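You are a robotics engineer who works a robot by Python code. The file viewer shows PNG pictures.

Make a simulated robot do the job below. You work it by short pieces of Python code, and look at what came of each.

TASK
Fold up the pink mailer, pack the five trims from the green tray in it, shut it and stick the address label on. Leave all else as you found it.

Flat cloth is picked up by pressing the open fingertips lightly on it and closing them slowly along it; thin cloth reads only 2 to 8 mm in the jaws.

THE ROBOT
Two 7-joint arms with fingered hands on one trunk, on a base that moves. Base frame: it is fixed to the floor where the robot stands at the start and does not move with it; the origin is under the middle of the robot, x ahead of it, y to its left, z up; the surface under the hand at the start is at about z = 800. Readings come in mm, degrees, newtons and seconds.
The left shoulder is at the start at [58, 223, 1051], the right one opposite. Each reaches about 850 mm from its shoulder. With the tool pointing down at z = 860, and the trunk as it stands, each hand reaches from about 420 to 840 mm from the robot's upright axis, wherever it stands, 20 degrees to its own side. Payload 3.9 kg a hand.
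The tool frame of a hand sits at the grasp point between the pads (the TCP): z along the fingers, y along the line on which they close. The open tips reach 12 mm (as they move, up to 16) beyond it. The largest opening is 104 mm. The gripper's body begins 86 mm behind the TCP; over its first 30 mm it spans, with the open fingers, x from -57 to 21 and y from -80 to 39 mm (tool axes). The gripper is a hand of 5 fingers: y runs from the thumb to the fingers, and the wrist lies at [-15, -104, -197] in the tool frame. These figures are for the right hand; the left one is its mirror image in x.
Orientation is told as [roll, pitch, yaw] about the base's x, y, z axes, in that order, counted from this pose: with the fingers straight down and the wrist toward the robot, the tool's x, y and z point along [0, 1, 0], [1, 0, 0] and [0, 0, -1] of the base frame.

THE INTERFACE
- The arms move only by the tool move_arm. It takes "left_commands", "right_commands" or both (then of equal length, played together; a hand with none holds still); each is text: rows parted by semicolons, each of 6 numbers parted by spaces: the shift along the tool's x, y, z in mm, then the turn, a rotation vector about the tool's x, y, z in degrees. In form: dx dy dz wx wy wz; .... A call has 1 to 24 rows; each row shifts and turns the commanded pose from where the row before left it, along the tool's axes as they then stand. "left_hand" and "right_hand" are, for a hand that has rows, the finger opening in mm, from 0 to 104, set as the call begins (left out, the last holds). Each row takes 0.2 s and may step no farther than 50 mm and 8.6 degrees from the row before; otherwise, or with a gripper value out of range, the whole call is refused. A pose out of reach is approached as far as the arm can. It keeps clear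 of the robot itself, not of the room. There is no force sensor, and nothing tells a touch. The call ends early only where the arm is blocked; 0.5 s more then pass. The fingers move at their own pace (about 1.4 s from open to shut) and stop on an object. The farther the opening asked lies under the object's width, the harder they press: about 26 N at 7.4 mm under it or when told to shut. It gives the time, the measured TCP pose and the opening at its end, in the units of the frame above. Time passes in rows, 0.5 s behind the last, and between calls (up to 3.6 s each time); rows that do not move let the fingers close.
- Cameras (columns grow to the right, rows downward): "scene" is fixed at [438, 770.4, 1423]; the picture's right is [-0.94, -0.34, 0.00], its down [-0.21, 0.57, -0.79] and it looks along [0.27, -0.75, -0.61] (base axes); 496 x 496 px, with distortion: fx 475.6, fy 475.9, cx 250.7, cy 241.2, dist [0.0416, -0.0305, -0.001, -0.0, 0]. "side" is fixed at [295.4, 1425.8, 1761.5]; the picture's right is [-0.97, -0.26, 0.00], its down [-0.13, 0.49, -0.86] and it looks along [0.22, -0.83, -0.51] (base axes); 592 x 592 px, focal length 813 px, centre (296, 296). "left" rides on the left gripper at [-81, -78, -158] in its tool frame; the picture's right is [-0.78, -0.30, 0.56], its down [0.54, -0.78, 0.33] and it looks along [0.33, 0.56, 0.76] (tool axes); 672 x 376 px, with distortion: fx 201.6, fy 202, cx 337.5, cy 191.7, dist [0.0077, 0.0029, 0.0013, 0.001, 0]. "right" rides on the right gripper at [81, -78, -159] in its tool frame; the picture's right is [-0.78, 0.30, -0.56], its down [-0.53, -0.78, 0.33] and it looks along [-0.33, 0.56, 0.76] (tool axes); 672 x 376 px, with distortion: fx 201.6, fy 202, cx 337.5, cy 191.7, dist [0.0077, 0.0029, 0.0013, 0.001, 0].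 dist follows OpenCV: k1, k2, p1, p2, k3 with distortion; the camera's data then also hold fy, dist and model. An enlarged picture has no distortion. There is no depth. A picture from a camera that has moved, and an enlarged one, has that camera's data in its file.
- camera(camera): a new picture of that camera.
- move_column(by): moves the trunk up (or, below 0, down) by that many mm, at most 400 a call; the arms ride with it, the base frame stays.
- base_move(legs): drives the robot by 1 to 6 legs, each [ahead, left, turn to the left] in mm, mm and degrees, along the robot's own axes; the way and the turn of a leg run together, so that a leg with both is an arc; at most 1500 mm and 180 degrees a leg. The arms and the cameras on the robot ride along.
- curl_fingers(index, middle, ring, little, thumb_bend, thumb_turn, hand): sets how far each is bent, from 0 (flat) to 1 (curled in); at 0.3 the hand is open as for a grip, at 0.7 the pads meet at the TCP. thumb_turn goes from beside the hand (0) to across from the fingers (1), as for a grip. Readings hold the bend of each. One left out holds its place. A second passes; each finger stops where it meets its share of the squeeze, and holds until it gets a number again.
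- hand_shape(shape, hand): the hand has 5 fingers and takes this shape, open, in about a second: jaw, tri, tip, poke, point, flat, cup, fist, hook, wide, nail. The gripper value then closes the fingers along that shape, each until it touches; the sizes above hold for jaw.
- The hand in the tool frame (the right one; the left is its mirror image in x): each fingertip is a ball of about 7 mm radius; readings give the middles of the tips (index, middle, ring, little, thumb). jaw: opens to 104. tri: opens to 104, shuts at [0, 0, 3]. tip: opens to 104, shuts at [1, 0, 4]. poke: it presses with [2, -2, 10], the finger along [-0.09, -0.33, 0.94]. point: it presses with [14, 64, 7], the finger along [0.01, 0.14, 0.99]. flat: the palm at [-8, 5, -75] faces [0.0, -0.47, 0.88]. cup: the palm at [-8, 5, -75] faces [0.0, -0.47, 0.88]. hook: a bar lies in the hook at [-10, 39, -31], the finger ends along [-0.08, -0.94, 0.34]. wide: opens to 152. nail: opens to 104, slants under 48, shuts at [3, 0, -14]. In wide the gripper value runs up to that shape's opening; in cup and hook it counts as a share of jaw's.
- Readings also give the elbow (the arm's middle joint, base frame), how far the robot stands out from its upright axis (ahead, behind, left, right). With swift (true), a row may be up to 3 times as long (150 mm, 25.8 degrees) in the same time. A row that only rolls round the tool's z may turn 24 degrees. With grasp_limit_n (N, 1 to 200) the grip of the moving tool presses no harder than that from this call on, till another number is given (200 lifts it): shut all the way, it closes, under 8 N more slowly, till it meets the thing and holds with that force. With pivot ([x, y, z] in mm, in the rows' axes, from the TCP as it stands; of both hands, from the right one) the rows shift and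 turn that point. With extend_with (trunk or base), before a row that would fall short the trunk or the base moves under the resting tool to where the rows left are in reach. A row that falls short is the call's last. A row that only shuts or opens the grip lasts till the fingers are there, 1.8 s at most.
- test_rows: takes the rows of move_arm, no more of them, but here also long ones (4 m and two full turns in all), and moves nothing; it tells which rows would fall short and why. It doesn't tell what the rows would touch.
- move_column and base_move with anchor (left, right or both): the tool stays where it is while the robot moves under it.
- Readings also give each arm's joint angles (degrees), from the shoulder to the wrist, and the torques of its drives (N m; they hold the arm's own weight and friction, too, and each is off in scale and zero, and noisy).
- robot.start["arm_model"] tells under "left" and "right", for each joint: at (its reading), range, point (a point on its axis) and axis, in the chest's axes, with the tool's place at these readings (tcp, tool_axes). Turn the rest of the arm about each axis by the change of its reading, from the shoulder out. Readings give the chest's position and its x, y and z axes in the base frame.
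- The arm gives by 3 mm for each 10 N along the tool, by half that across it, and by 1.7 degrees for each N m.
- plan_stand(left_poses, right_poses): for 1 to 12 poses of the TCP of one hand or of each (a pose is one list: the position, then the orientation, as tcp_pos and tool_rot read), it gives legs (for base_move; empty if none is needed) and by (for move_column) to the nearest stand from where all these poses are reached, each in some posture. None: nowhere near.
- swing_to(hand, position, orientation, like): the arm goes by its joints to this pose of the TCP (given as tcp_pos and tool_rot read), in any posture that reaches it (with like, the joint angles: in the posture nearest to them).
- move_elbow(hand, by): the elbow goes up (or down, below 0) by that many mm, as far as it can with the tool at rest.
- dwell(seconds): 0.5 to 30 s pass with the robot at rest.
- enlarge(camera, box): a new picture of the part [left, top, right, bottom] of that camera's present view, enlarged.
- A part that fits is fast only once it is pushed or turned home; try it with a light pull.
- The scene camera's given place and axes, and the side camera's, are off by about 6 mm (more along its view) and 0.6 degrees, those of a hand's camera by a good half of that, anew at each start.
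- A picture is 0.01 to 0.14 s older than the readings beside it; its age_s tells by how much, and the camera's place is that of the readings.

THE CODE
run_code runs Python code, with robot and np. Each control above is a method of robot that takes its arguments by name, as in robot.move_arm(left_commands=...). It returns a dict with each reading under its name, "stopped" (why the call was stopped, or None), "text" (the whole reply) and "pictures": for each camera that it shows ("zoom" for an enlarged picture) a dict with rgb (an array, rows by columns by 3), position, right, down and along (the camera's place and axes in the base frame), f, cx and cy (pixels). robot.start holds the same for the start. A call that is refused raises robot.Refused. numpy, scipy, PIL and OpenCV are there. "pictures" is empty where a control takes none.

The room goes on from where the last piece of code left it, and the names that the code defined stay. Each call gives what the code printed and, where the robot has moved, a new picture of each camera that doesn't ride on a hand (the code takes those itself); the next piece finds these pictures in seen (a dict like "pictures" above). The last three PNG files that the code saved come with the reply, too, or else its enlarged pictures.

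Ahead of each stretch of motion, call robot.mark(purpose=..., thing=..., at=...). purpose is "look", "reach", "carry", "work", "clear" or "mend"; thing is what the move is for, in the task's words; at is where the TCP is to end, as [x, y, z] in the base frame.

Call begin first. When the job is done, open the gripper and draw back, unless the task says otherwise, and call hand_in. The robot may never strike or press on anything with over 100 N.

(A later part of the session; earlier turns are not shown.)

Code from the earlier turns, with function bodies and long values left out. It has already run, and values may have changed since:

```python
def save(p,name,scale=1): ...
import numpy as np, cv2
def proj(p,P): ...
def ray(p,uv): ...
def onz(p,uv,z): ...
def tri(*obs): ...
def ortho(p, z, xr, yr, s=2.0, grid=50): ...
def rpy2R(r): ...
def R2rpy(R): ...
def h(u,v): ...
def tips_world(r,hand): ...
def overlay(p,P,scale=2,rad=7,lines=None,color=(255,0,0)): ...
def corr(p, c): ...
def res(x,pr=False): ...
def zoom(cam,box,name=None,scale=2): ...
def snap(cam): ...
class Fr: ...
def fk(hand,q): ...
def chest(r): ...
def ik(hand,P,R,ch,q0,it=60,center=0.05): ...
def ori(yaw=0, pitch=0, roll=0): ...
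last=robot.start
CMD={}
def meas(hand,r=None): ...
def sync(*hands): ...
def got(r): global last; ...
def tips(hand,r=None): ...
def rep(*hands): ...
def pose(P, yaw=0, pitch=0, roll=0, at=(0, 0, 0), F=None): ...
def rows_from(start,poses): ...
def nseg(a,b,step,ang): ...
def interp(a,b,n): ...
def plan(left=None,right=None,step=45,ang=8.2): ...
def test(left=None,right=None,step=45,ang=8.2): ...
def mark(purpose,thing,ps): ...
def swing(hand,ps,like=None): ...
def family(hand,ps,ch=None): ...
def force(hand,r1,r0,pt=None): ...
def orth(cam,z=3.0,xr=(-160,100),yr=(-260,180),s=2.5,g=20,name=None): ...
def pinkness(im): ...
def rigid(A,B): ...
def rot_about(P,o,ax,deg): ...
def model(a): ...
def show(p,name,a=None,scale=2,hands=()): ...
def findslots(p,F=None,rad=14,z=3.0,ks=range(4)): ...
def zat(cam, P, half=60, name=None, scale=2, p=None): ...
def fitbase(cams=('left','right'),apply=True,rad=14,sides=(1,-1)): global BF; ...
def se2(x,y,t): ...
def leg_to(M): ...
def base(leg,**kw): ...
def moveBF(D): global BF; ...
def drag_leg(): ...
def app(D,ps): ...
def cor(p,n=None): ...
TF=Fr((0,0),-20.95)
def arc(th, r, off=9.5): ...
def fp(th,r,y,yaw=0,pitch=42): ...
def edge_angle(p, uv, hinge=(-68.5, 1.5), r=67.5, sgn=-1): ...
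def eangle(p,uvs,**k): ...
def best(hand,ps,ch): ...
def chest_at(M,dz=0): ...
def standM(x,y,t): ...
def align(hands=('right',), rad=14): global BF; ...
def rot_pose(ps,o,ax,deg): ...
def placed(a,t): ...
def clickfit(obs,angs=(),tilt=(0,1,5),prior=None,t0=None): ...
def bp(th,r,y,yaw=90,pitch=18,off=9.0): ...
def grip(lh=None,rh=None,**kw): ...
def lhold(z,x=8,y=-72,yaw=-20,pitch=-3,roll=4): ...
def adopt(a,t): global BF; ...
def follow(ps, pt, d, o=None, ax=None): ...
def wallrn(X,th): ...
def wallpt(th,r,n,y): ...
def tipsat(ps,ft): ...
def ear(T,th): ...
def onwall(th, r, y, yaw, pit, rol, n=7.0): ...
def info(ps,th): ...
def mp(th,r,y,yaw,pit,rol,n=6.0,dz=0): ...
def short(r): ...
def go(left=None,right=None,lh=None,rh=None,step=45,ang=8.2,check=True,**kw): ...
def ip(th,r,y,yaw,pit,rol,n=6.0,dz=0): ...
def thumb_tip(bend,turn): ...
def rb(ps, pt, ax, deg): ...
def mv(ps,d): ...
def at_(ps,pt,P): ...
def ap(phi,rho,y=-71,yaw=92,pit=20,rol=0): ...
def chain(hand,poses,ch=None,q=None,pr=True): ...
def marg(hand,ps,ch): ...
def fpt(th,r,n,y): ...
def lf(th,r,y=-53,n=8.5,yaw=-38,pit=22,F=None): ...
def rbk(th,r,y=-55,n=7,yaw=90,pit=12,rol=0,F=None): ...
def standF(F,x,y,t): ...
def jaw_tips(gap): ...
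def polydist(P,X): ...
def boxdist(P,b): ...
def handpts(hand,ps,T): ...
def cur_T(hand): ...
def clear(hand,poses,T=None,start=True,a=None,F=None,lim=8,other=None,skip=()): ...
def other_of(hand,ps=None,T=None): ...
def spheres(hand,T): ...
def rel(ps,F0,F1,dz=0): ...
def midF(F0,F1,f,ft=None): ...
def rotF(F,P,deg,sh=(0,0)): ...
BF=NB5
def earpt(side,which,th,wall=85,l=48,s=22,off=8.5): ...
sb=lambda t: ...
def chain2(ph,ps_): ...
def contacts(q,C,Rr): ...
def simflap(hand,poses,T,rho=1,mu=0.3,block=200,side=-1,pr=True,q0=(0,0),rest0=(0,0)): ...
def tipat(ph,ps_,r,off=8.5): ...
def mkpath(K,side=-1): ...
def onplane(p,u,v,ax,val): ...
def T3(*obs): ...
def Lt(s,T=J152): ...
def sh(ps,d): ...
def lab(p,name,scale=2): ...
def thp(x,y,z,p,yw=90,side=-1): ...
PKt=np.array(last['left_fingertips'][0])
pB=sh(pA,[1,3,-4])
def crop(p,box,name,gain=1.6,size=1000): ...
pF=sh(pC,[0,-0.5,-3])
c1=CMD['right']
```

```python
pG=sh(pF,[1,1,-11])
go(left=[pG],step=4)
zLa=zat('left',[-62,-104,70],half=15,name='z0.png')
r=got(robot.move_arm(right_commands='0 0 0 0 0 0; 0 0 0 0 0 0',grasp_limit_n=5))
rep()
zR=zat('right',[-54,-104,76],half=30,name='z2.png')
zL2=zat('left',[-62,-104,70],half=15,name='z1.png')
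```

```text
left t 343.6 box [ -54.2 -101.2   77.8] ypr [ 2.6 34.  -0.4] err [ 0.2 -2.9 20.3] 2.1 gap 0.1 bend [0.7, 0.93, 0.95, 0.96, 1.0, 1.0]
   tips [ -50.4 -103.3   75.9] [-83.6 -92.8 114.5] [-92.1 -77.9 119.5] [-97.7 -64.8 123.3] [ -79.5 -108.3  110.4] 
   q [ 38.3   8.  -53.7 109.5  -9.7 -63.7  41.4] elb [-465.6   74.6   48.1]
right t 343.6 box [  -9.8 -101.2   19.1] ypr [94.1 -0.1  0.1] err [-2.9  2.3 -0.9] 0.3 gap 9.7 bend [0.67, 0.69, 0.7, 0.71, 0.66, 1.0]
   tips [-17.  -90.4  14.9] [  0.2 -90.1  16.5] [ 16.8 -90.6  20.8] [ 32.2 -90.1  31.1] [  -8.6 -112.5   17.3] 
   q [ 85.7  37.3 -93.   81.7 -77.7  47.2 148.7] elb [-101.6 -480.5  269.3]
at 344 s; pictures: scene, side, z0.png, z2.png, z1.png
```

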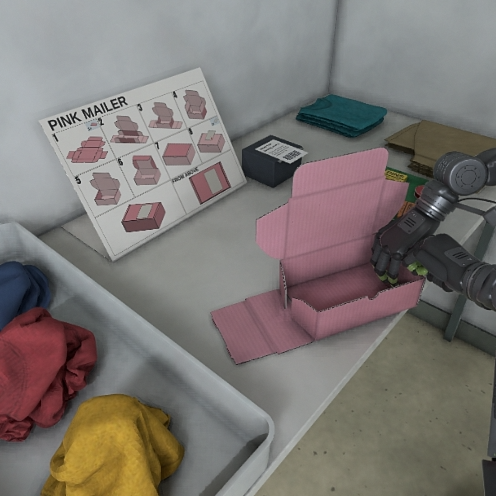

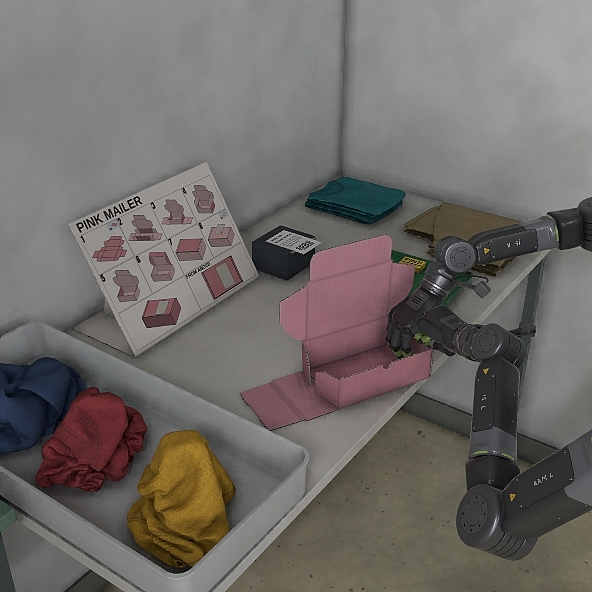

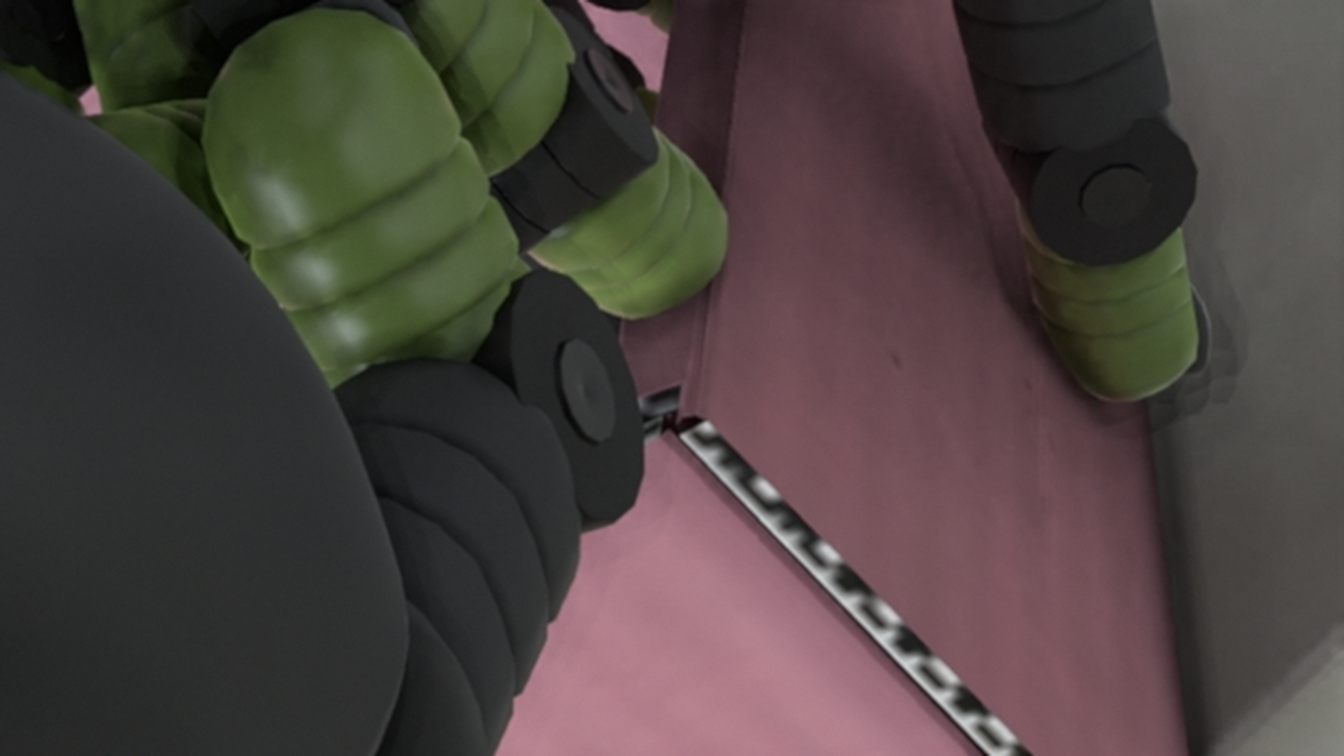

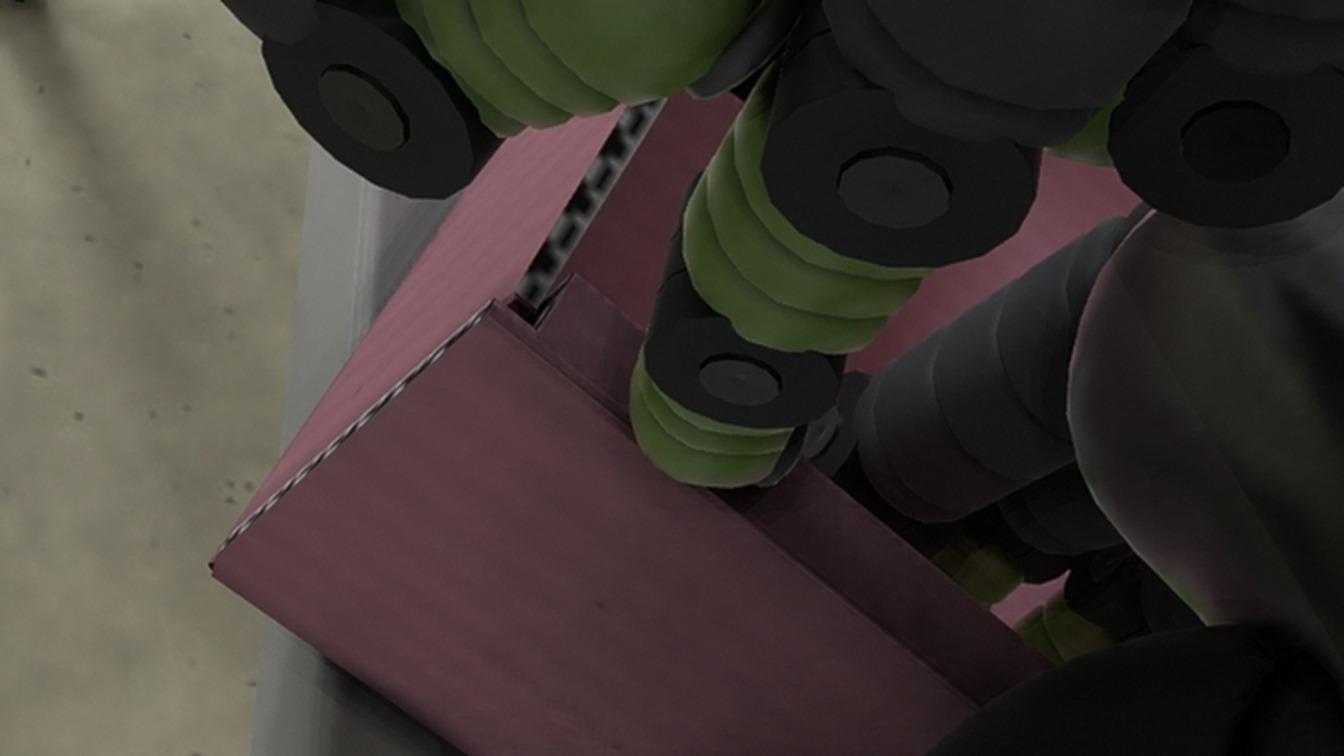

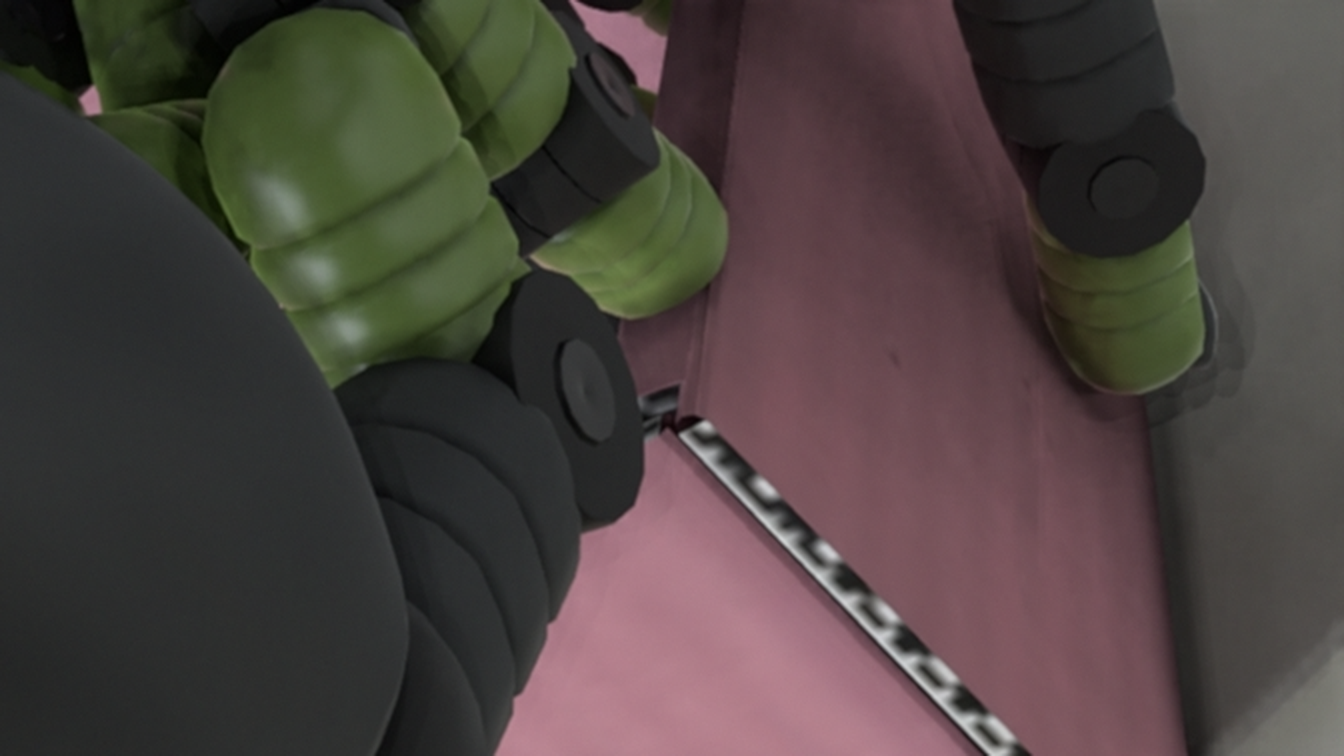

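```python
pH=sh(pG,[1.5,2.5,-10])
go(left=[pH],step=4)
rep(); print(last['left_joint torques'])
zR=zat('right',[-54,-104,76],half=30,name='z2.png')
zL2=zat('left',[-62,-104,70],half=15,name='z1.png')
z1=zat('scene',[-40,-100,55],half=40,name='z0.png')
```

```text
left t 344.6 box [-55.7 -99.9  77.7] ypr [ 2.3 34.9 -0.6] err [-2.8 -4.2 30.2] 3.1 gap 0.1 bend [0.68, 0.93, 0.95, 0.96, 1.0, 1.0]
   tips [ -51.  -102.1   75.9] [-85.6 -91.3 113.9] [-94.  -76.3 118.7] [-99.6 -63.2 122.4] [ -81.5 -106.8  109.9] 
   q [ 38.4   8.8 -54.4 109.2 -10.3 -62.1  42.7] elb [-466.9   80.8   47.6]
right t 344.6 box [ -12.3 -101.4   20.4] ypr [94.1 -0.1 -0.1] err [-5.4  2.1  0.4] 0.3 gap 7.4 bend [0.66, 0.68, 0.7, 0.71, 0.67, 1.0]
   tips [-19.2 -90.1  15.4] [ -2.3 -90.2  17.8] [ 14.3 -90.7  22.2] [ 29.7 -90.2  32.6] [ -11.1 -112.6   18.6] 
   q [ 85.7  37.2 -93.   81.5 -77.6  47.2 148.6] elb [ -98.  -477.5  268.4]
[-6.14, 12.57, -8.79, -14.49, 3.5, -5.28, -0.76]
at 345 s; pictures: scene, side, z2.png, z1.png, z0.png
```

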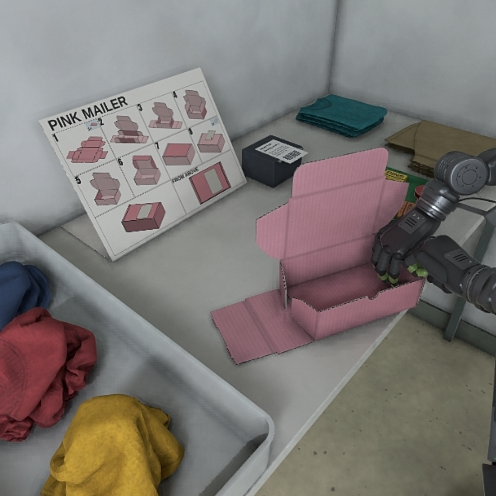

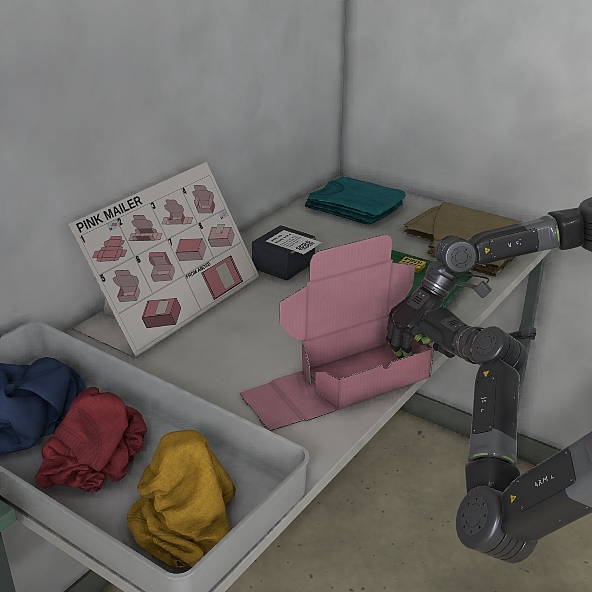

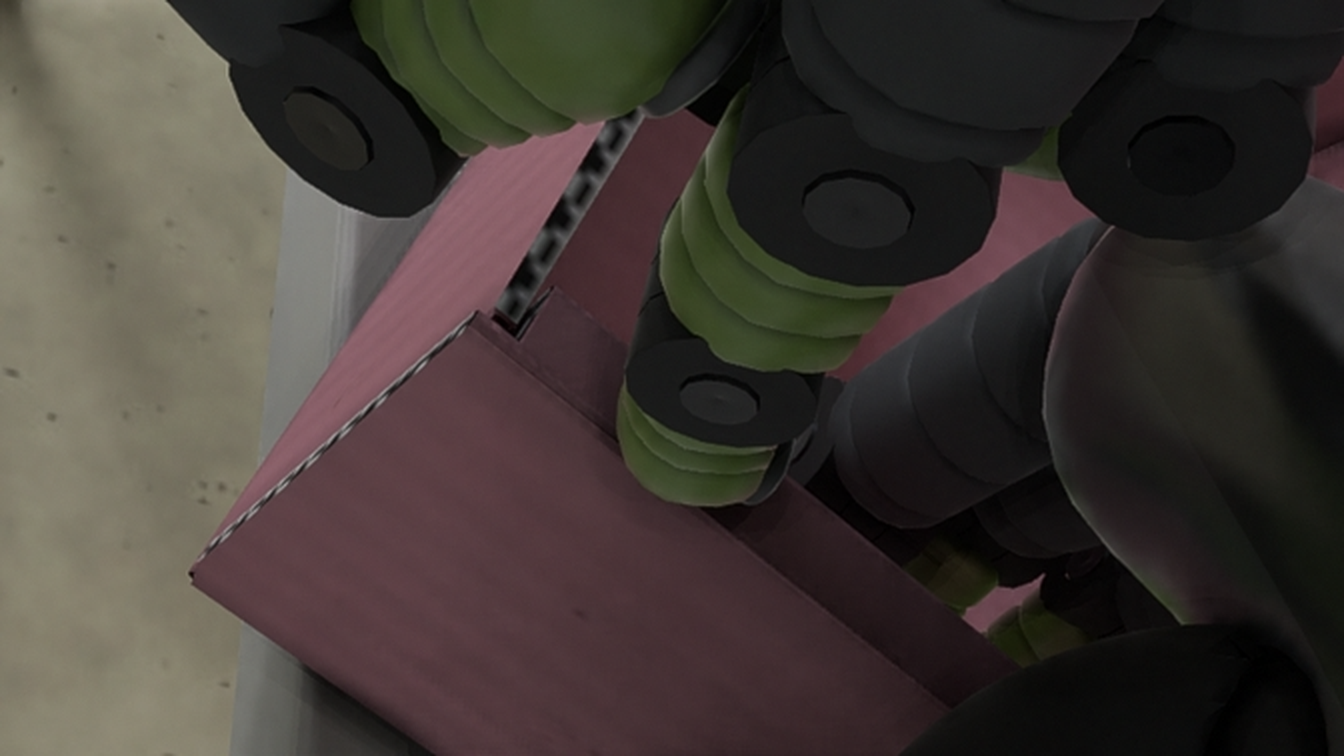

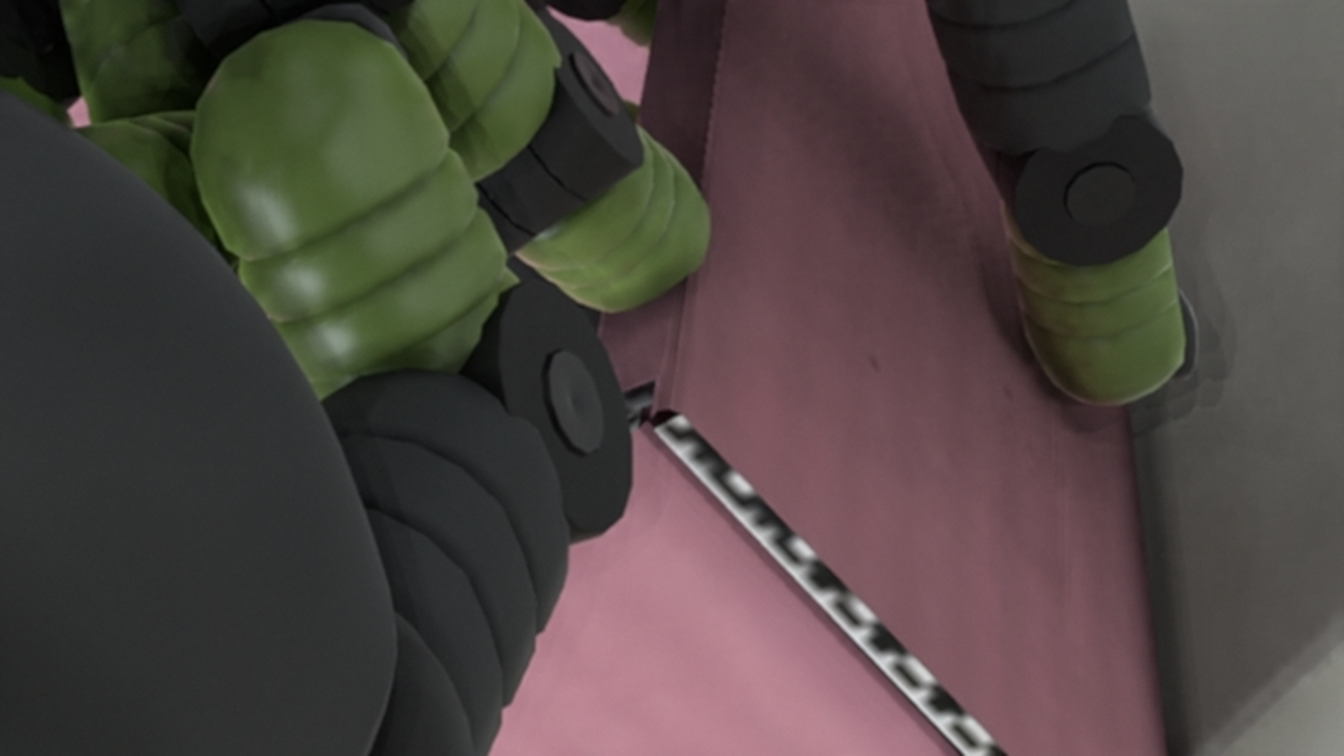

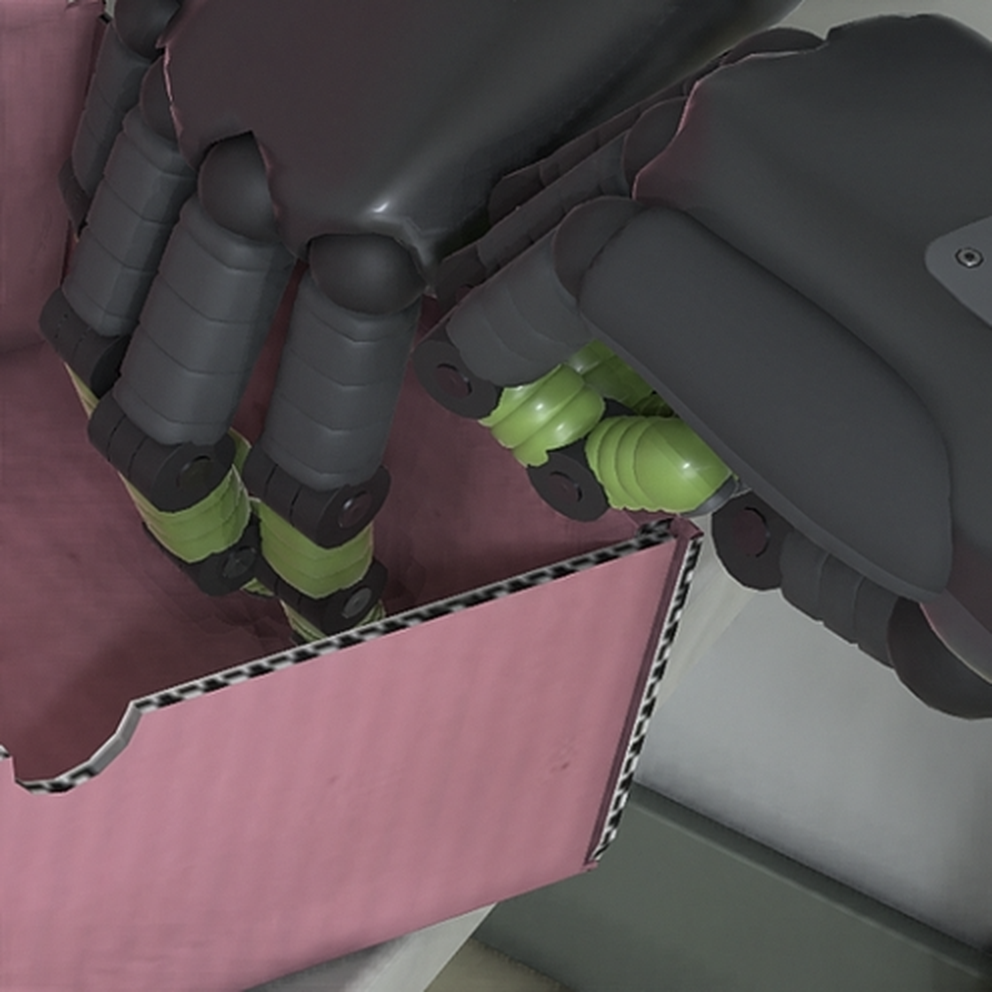

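```python
go(right=[sh(CMD['right'],[0,1,0])]*2,rh=22,grasp_limit_n=200)
rep('right')
zLa=zat('left',[-62,-104,70],half=15,name='z0.png')
go(left=[sh(pF,[0,0,2]),sh(pB,[0,0,-1])],step=7)
rep()
zR=zat('right',[-54,-104,76],half=30,name='z2.png')
zL2=zat('left',[-62,-104,70],half=15,name='z1.png')
```

```text
right t 346.3 box [  -9.5 -101.5   19.2] ypr [94.1 -0.1 -0. ] err [-2.5  1.1 -0.8] 0.3 gap 21.3 bend [0.62, 0.62, 0.62, 0.62, 0.63, 1.0]
   tips [-16.4 -83.8  15.7] [ -0.1 -82.4  16. ] [ 16.9 -81.   19.4] [ 31.4 -77.8  30.5] [  -7.8 -120.4   15.3] 
   q [ 85.5  36.7 -92.8  80.4 -77.2  47.4 147.9] elb [-100.2 -476.8  267.5]
left t 348.8 box [-53.2 -99.9  84.7] ypr [ 2.5 32.   0.1] err [ 2.2 -1.2  0.2] 0.3 gap 0.1 bend [0.71, 0.93, 0.95, 0.96, 1.0, 1.0]
   tips [ -50.5 -102.6   82.6] [-81.3 -91.9 122.5] [-89.7 -77.  127.8] [-95.1 -64.  131.9] [ -77.3 -107.3  118.1] 
   q [ 40.1   7.6 -53.7 110.5  -7.4 -67.6  40.5] elb [-455.6   75.    54.1]
right t 348.8 box [  -6.  -101.3   16.9] ypr [94.  -0.1  0.3] err [ 0.9  1.3 -3.1] 0.4 gap 21.2 bend [0.62, 0.62, 0.62, 0.62, 0.63, 1.0]
   tips [-12.9 -83.6  13.4] [  3.3 -82.3  13.6] [ 20.4 -80.9  16.9] [ 35.  -77.7  27.9] [  -4.4 -120.2   13. ] 
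   q [ 85.7  37.1 -92.9  81.1 -77.5  47.3 148.3] elb [ -98.9 -478.   267.4]
at 349 s; pictures: scene, side, z0.png, z2.png, z1.png
```

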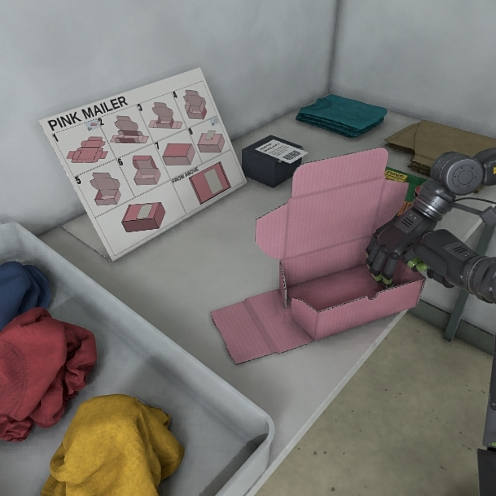

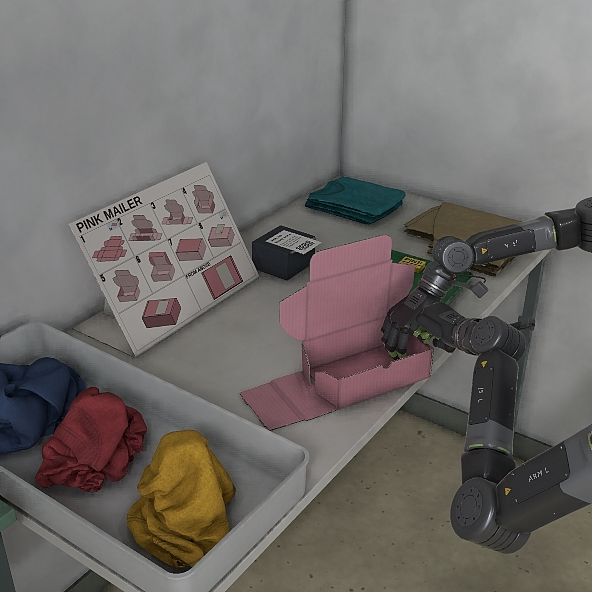

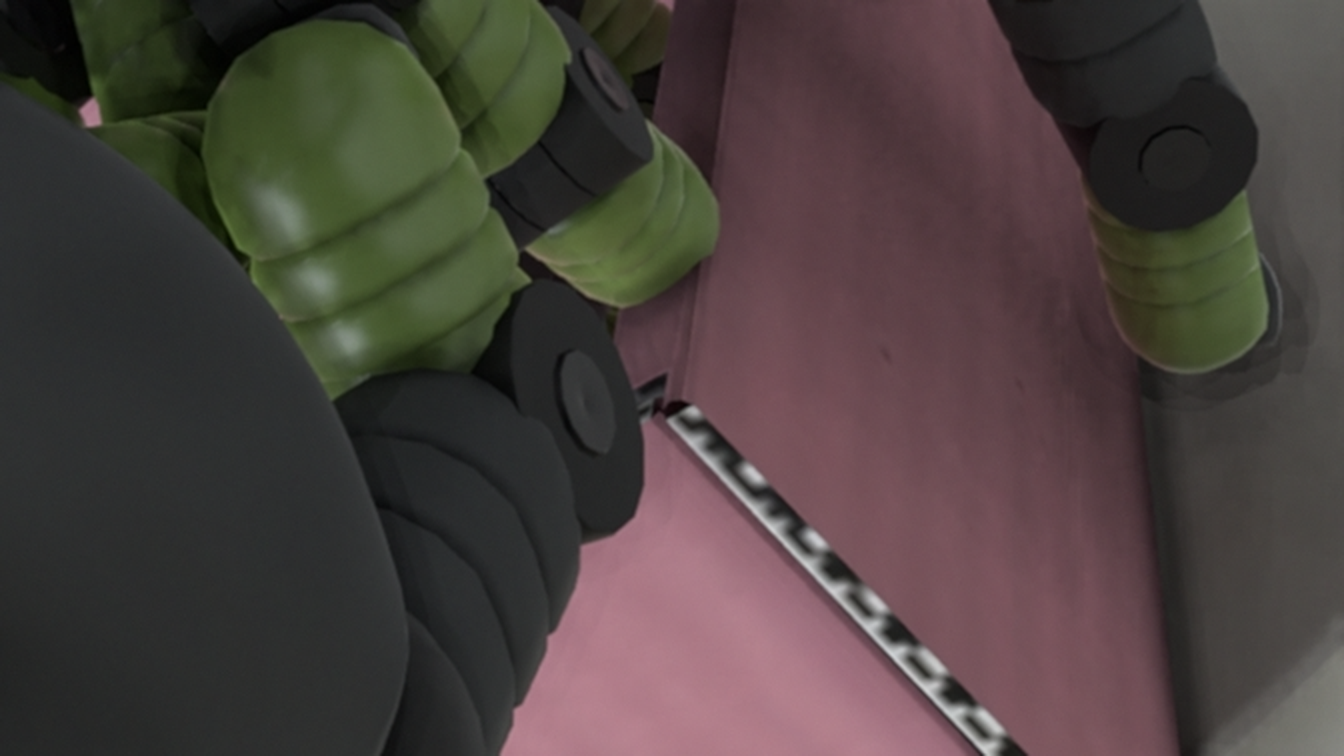

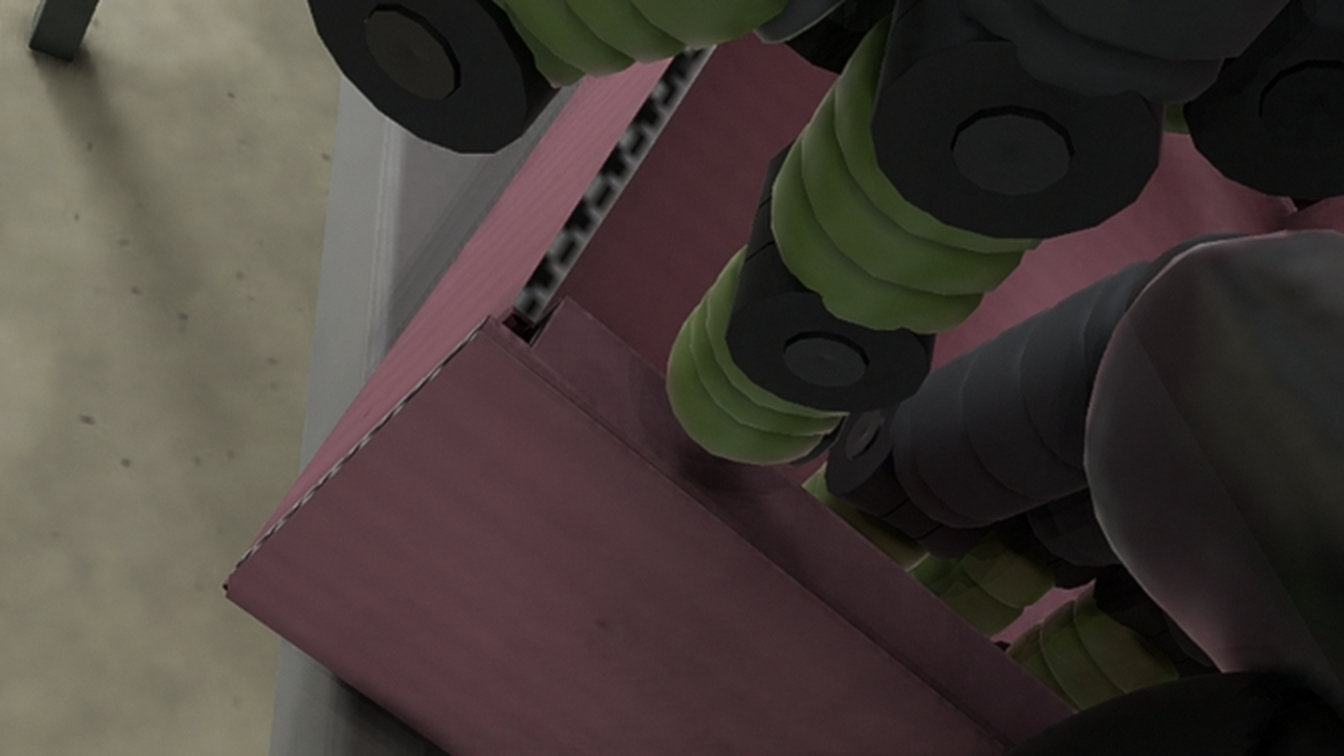

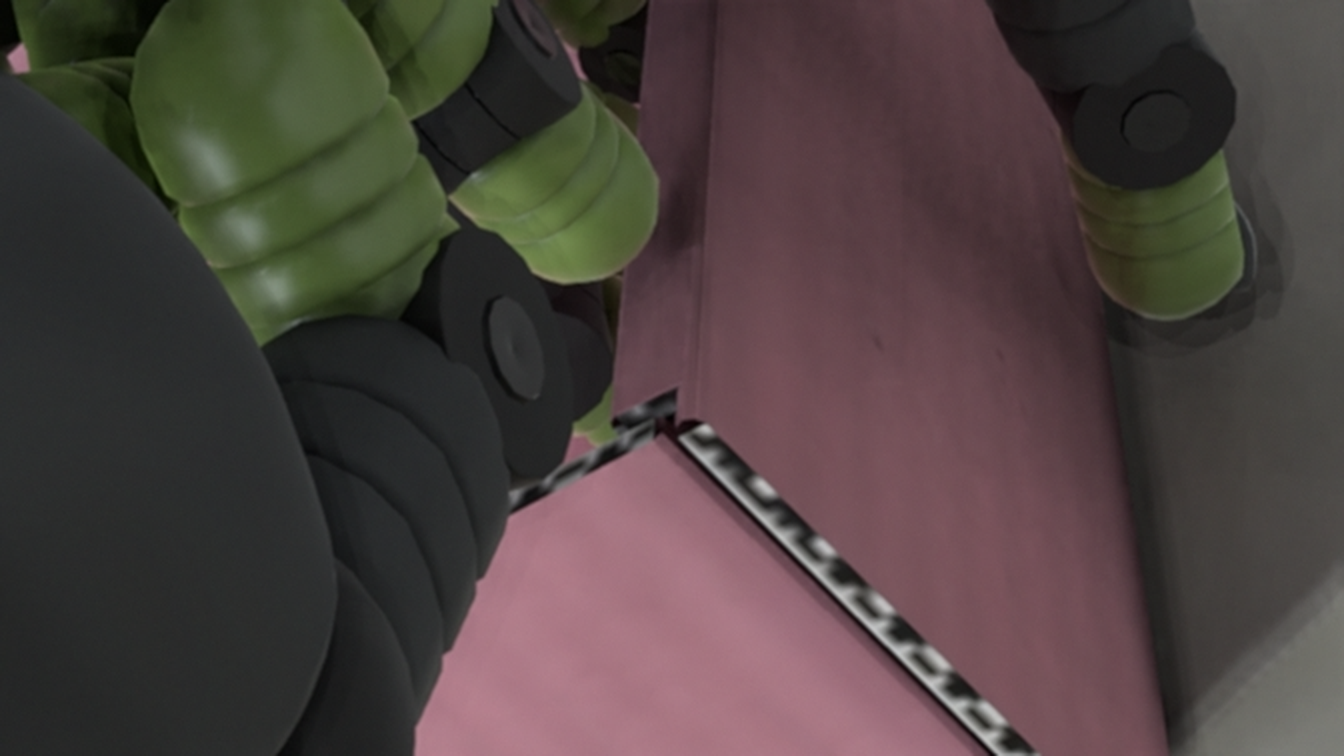

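```python
zs=zat('scene',[0,60,40],half=110,name='z.png')
zd=zat('side',[0,0,40],half=150,name='z2.png')
```

```text
at 349 s; pictures: z.png, z2.png
```

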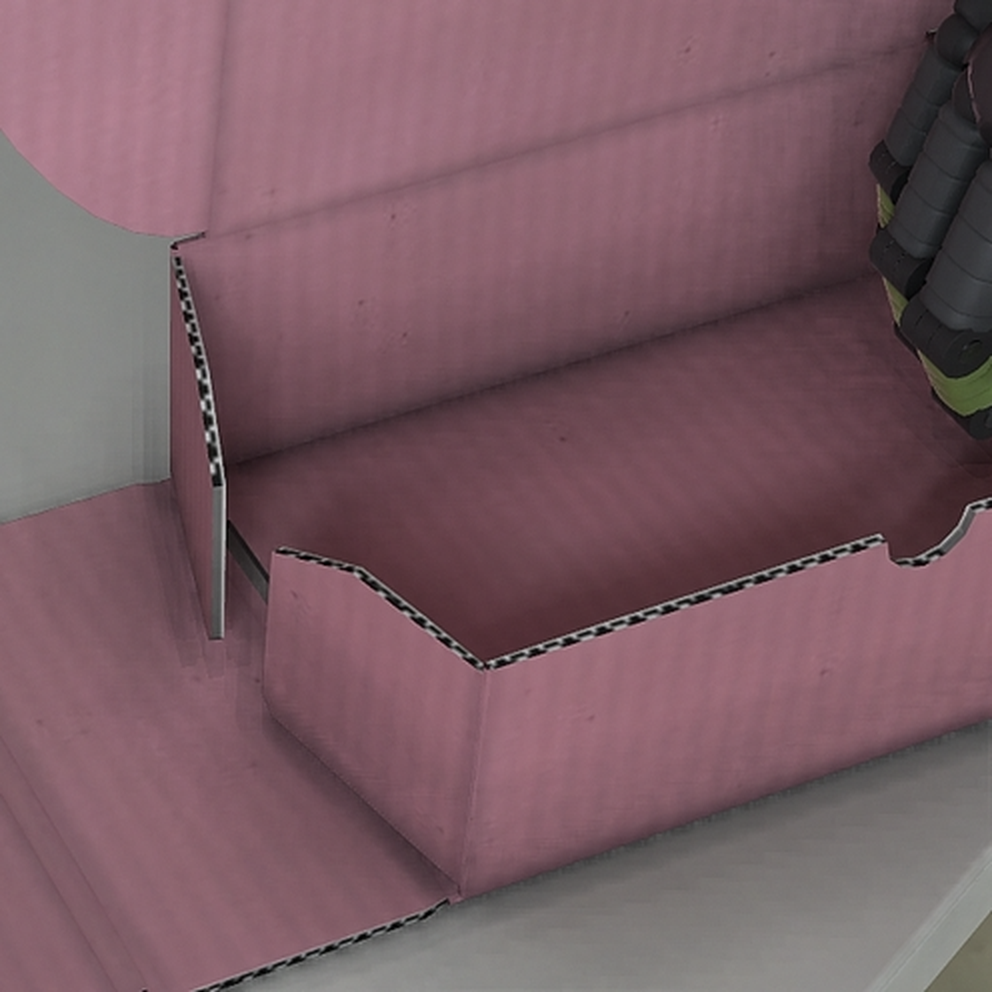

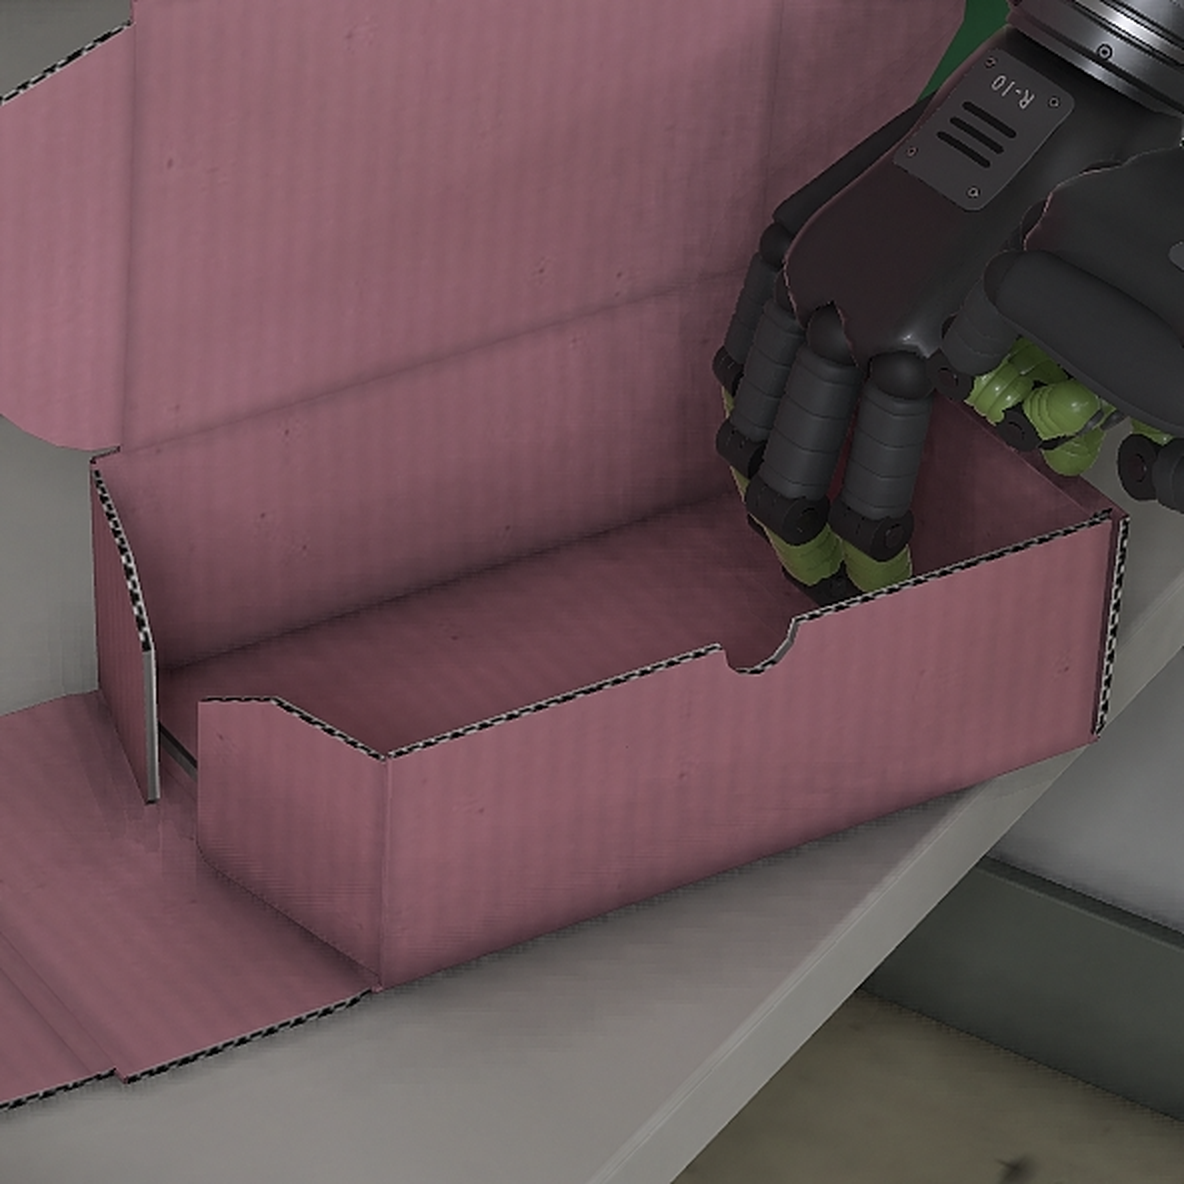

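```python
obs=[(zs,485,667,'F',5),(zs,458,898,'F',6),(zs,175,245,'B',2),(zs,170,480,'B',3),(zd,387,758,'F',5),(zd,380,988,'F',6),(zd,94,461,'B',2),(zd,100,690,'B',3),(zd,1110,516,'F',1),(zd,1098,736,'oR',0),(zd,1124,518,'oR',1),(zd,125,1079,'oL',1)]
a,t=clickfit(obs,angs=('F','B'),tilt=(0,1,2,5)); a['sR']=90; adopt(a,t)
rep('right')
BF2=Fr(TF.w([413,292,0])[:2],TF.th+23)
KL=[(-58,274,-14,78,77),(-56,240,-20,76,85),(-55,238,0,76,85),(-54,233,22,78,84),(-52,217,52,82,80),(-39,208,70,88,78),(-33,184,101,90,73),(-26,139,122,90,62),(-18,97,122,90,50),(-18,76,122,90,42),(-16,61,112,90,30),(-14,60,99,90,20),(-10,62,86,90,14),(-6,62,72,90,13)]
PL=mkpath(KL,1)+[thp(-14,115,49,16,side=1),thp(-14,116,45,11,side=1),thp(-12,117,38,4,side=1),pose([-12,102,18],-90,0,0)]
PL2=[rel(p,BF,BF2) for p in PL]
b=best('left',PL2[0],chest(last)); print(b[1:4])
chain('left',PL2,q=b[1])
clear('left',PL2[:7],T=40,start=None,F=BF2,lim=25,skip=('iL','oL'))
pr=pose([-8,-103.5,17],90,0,0)
chain('right',[rel(pr,BF,midF(BF,BF2,f)) for f in (0,.25,.5,.75,1)]+[rel(pose([-8,-85,9],90,0,0),BF,BF2)])
```

```text
pose [-2.4  2.4  3.8  0.   0.  -0.4] {'F': 89.9, 'B': 86.2} resid [0.7 0.1 0.3 0.6 0.7 1.  0.2 0.2 1.  1.  0.7 0.3]
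BF [485.5 105.4 799. ] -47.0 TF [415.7 272.    0. ]
right t 348.8 box [  -2.9 -103.7   16.9] ypr [94.4 -0.1  0.3] err [ 0.9  1.3 -3.1] 0.4 gap 21.2 bend [0.62, 0.62, 0.62, 0.62, 0.63, 1.0]
   tips [ -9.9 -86.1  13.4] [  6.3 -84.6  13.6] [ 23.4 -83.1  16.9] [ 37.9 -79.8  27.9] [  -1.2 -122.6   13. ] 
   q [ 85.7  37.1 -92.9  81.1 -77.5  47.3 148.3] elb [ -93.2 -481.1  267.4]
(array([  4.,  29.,  -5.,  69., -25.,  76.,  58.]), np.float64(0.0), 39)
l tcp [-270.  148.  -40.] wrist [-452.  265.  -97.] elb [-680.  115.   35.] [  4.  32.  -8.  69. -21.  75.  56.] e 0.0 mg 40
l tcp [-240.  125.  -47.] wrist [-416.  231. -133.] elb [-641.   99.   21.] [ 10.  26. -14.  61. -16.  79.  48.] e 0.0 mg 36
l tcp [-238.  124.  -27.] wrist [-414.  230. -113.] elb [-653.  108.   27.] [  8.  28. -16.  67. -12.  75.  48.] e 0.0 mg 40
l tcp [-234.  122.   -5.] wrist [-408.  235.  -88.] elb [-661.  123.   36.] [  9.  32. -18.  72. -11.  71.  50.] e 0.0 mg 44
l tcp [-223.  115.   26.] wrist [-392.  243.  -43.] elb [-664.  148.   53.] [ 11.  37. -21.  79. -11.  64.  55.] e 0.0 mg 51
l tcp [-208.  121.   44.] wrist [-366.  267.  -17.] elb [-641.  173.   70.] [ 18.  40. -26.  77. -11.  66.  60.] e 0.0 mg 49
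l tcp [-188.  112.   76.] wrist [-344.  266.   34.] elb [-633.  195.   91.] [ 24.  44. -30.  83. -13.  58.  66.] e 0.0 mg 57
l tcp [-153.   91.  100.] wrist [-311.  248.  100.] elb [-613.  224.  125.] [ 34.  48. -40.  90. -20.  44.  77.] e 0.0 mg 54
l tcp [-119.   72.  104.] wrist [-274.  226.  151.] elb [-576.  249.  171.] [ 52.  50. -57.  92. -28.  33.  91.] e 0.0 mg 52
l tcp [-105.   60.  107.] wrist [-253.  208.  183.] elb [-550.  262.  214.] [ 66.  51. -73.  94. -33.  28. 101.] e 0.0 mg 50
l tcp [-94.  53. 102.] wrist [-227.  188.  220.] elb [-515.  267.  277.] [ 86.  48. -94.  93. -41.  24. 118.] e 0.0 mg 51
l tcp [-93.  55.  93.] wrist [-208.  174.  243.] elb [-489.  260.  321.] [  98.   44. -107.   92.  -47.   26.  130.] e 0.0 mg 40
l tcp [-93.  60.  83.] wrist [-195.  168.  249.] elb [-474.  252.  335.] [ 101.   41. -111.   90.  -51.   28.  136.] e 0.0 mg 36
l tcp [-90.  63.  70.] wrist [-190.  169.  238.] elb [-469.  250.  326.] [  99.   40. -109.   88.  -53.   29.  136.] e 0.0 mg 36
l tcp [-87.  64.  60.] wrist [-194.  176.  220.] elb [-475.  253.  306.] [  94.   41. -106.   87.  -51.   28.  131.] e 0.0 mg 41
l tcp [-87.  64.  53.] wrist [-183.  167.  227.] elb [-462.  247.  317.] [  97.   38. -109.   86.  -55.   30.  137.] e 0.0 mg 35
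l tcp [-86.  66.  43.] wrist [-165.  154.  232.] elb [-443.  236.  323.] [  98.   35. -110.   83.  -62.   35.  145.] e 0.0 mg 27
l tcp [-96.  74.  18.] wrist [-165.  154.  215.] elb [-443.  236.  305.] [  94.   35. -107.   82.  -69.   39.  148.] e 0.0 mg 24
  l 0 [-71. 282. -40.] {}
  l 1 [-68. 244. -47.] {}
  l 2 [-67. 242. -27.] {}
  l 3 [-66. 237.  -5.] {}
  l 4 [-64. 224.  26.] {}
  l 5 [-50. 217.  44.] {}
  l 6 [-44. 196.  76.] {}
r tcp [  -8. -104.   17.] wrist [   7. -208.  214.] elb [ -95. -488.  267.] [ 85.  38. -92.  85. -84.  45. 157.] e 0.0 mg 15
r tcp [ 11. -99.  17.] wrist [  48. -197.  214.] elb [ -94. -462.  257.] [ 83.  33. -88.  72. -72.  54. 133.] e 0.0 mg 39
r tcp [ 30. -89.  17.] wrist [  87. -177.  214.] elb [ -95. -417.  251.] [ 82.  26. -84.  55. -66.  66. 113.] e 0.0 mg 49
r tcp [ 47. -75.  17.] wrist [ 122. -149.  214.] elb [-109. -342.  255.] [ 84.  12. -82.  29. -63.  80.  91.] e 0.0 mg 27
r tcp [ 62. -57.  17.] wrist [ 150. -114.  214.] elb [-142. -266.  268.] [ 86.  -2. -82.   2. -63.  93.  70.] e 30.3 mg 0
r tcp [ 48. -45.   9.] wrist [ 136. -102.  206.] elb [-147. -259.  263.] [ 85.  -4. -82.   2. -63.  92.  71.] e 26.1 mg 0
at 349 s; pictures: none, as the robot has not moved
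```

```python
def jline(hand,q0,q1,n=10):
    cp,cR=chest(last); out=[]
    for f in np.linspace(0,1,n+1)[1:]:
        p,R,pts,ax=fk(hand,np.array(q0)*(1-f)+np.array(q1)*f); out.append((cp+cR@p,cR@R))
    return out
W0=rel(sh(PL[0],[-8,35,0]),BF,BF2)
qW=best('left',W0,chest(last)); print(qW[1:4])
up=[pose([-62,-85,115],0,34,0,at=PKt),pose([-125,-30,135],-5,48,0,at=PKt)]
clear('left',up,other=other_of('right'),lim=20)
q=np.array(last['left_joint angles'])
for s in up: q,e,mg,_=ik('left',*s,chest(last),q,it=50,center=0.03)
print(q.round())
J=jline('left',q,qW[1]); clear('left',J,T=60,start=up[-1],other=other_of('right'),lim=40)
RP=[pose([-8,-103,88],94,0,0),pose([-45,-70,100],48,0,0),pose([-68.5,-27,88],0,0,0),pose([-68.5,-27,18],0,0,0)]
clear('right',RP,T=30,lim=20)
chain('right',RP+[rel(RP[-1],BF,midF(BF,BF2,f)) for f in (.25,.5,.75,1)])
oth=other_of('right',RP[-1],jaw_tips(3))
clear('left',PL[6:],T=40,start=None,other=oth,lim=30,skip=('iL','oL','eFL','eBL'))
```

```text
(array([  1.,  31.,  -1.,  69., -25.,  80.,  60.]), np.float64(0.0), 35)
  l 0 [-67. -83. 116.] {'F': (17, 'index'), 'eFR': (14, 'index'), 'oR': (12, 'index'), 'iR': (11, 'index'), 'other': (11, 'index')}
  l 1 [-130.  -28.  135.] {}
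[ 32.  33. -47. 130.  -4. -45.  45.]
  l 0 [-110.   -5.  135.] {}
  l 1 [-98.  21. 131.] {}
  l 2 [-94.  47. 122.] {'F': (35, 'thumb')}
  l 3 [-99.  73. 107.] {'F': (34, 'thumb')}
  l 4 [-113.   97.   88.] {'F': (37, 'thumb')}
  l 5 [-135.  118.   65.] {'table': (20, 'thumb')}
  l 6 [-165.  135.   39.] {'table': (-5, 'thumb'), 'bin': (35, 'palm')}
  l 7 [-204.  149.   11.] {'table': (-1, 'thumb'), 'bin': (34, 'palm')}
  l 8 [-250.  158.  -15.] {'table': (28, 'thumb'), 'bin': (39, 'little')}
  l 9 [-303.  162.  -40.] {'table': (38, 'little')}
  r 0 [  -8. -103.   88.] {'base': (13, 'index'), 'lid': (15, 'palm'), 'eFR': (13, 'index'), 'eBR': (14, 'middle'), 'dR': (11, 'palm'), 'oR': (9, 'thumb'), 'iR': (10, 'index'), 'table': (16, 'index')}
  r 1 [-45. -70. 100.] {'dR': (19, 'palm'), 'oR': (12, 'thumb'), 'iR': (13, 'thumb'), 'eFR': (17, 'thumb')}
  r 2 [-68. -27.  88.] {'F': (15, 'thumb')}
  r 3 [-68. -27.  18.] {'F': (7, 'palm'), 'base': (3, 'index'), 'table': (6, 'index'), 'iR': (19, 'little')}
r tcp [  -8. -103.   88.] wrist [  14. -206.  285.] elb [ -91. -489.  310.] [ 94.  39. -94.  85. -75.  51. 153.] e 0.0 mg 19
r tcp [-45. -70. 100.] wrist [-103. -157.  297.] elb [-241. -309.   71.] [  43.   -6.  -15.  104. -164.  104.  172.] e 38.8 mg 0
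r tcp [-68. -27.  88.] wrist [-172.  -42.  285.] elb [-347. -282.   37.] [  28.  -18.  -29.  122. -164.  102.  172.] e 272.5 mg 0
r tcp [-68. -27.  18.] wrist [-172.  -42.  215.] elb [-429. -296.   22.] [  12.  -23.  -24.  123. -164.   87.  172.] e 289.1 mg 0
r tcp [-64. -37.  18.] wrist [-162.  -74.  215.] elb [-383. -290.   26.] [  20.  -20.  -21.  117. -164.   90.  172.] e 243.0 mg 0
r tcp [-57. -45.  18.] wrist [-145. -101.  215.] elb [-331. -306.   29.] [  27.  -13.  -20.  109. -164.   91.  172.] e 165.4 mg 0
r tcp [-47. -50.  18.] wrist [-121. -124.  215.] elb [-294. -318.   37.] [  32.   -9.  -18.  102. -164.   91.  172.] e 99.5 mg 0
r tcp [-36. -53.  18.] wrist [ -92. -141.  215.] elb [-264. -330.   47.] [  37.   -4.  -18.   97. -164.   90.  172.] e 39.7 mg 0
  l 0 [-44. 196.  76.] {'table': (-12, 'wrist'), 'bin': (-80, 'wrist')}
  l 1 [-37. 155. 100.] {'table': (-1, 'wrist'), 'bin': (-86, 'wrist')}
  l 2 [-29. 118. 104.] {'bin': (-21, 'wrist')}
  l 3 [-29.  99. 107.] {}
  l 4 [-27.  87. 102.] {}
  l 5 [-25.  87.  93.] {}
  l 6 [-21.  90.  83.] {'dL': (29, 'palm')}
  l 7 [-17.  90.  70.] {'dL': (25, 'palm'), 'lid': (29, 'palm')}
  l 8 [-14.  88.  60.] {'lid': (27, 'palm'), 'dL': (22, 'palm')}
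  l 9 [-14.  89.  53.] {'lid': (25, 'palm'), 'dL': (22, 'palm')}
  l 10 [-12.  89.  43.] {'lid': (22, 'palm'), 'dL': (21, 'palm'), 'base': (29, 'thumb')}
  l 11 [-12. 102.  18.] {'base': (3, 'index'), 'lid': (22, 'palm'), 'dL': (21, 'palm'), 'table': (6, 'index'), 'B': (29, 'little')}
at 349 s; pictures: none, as the robot has not moved
```

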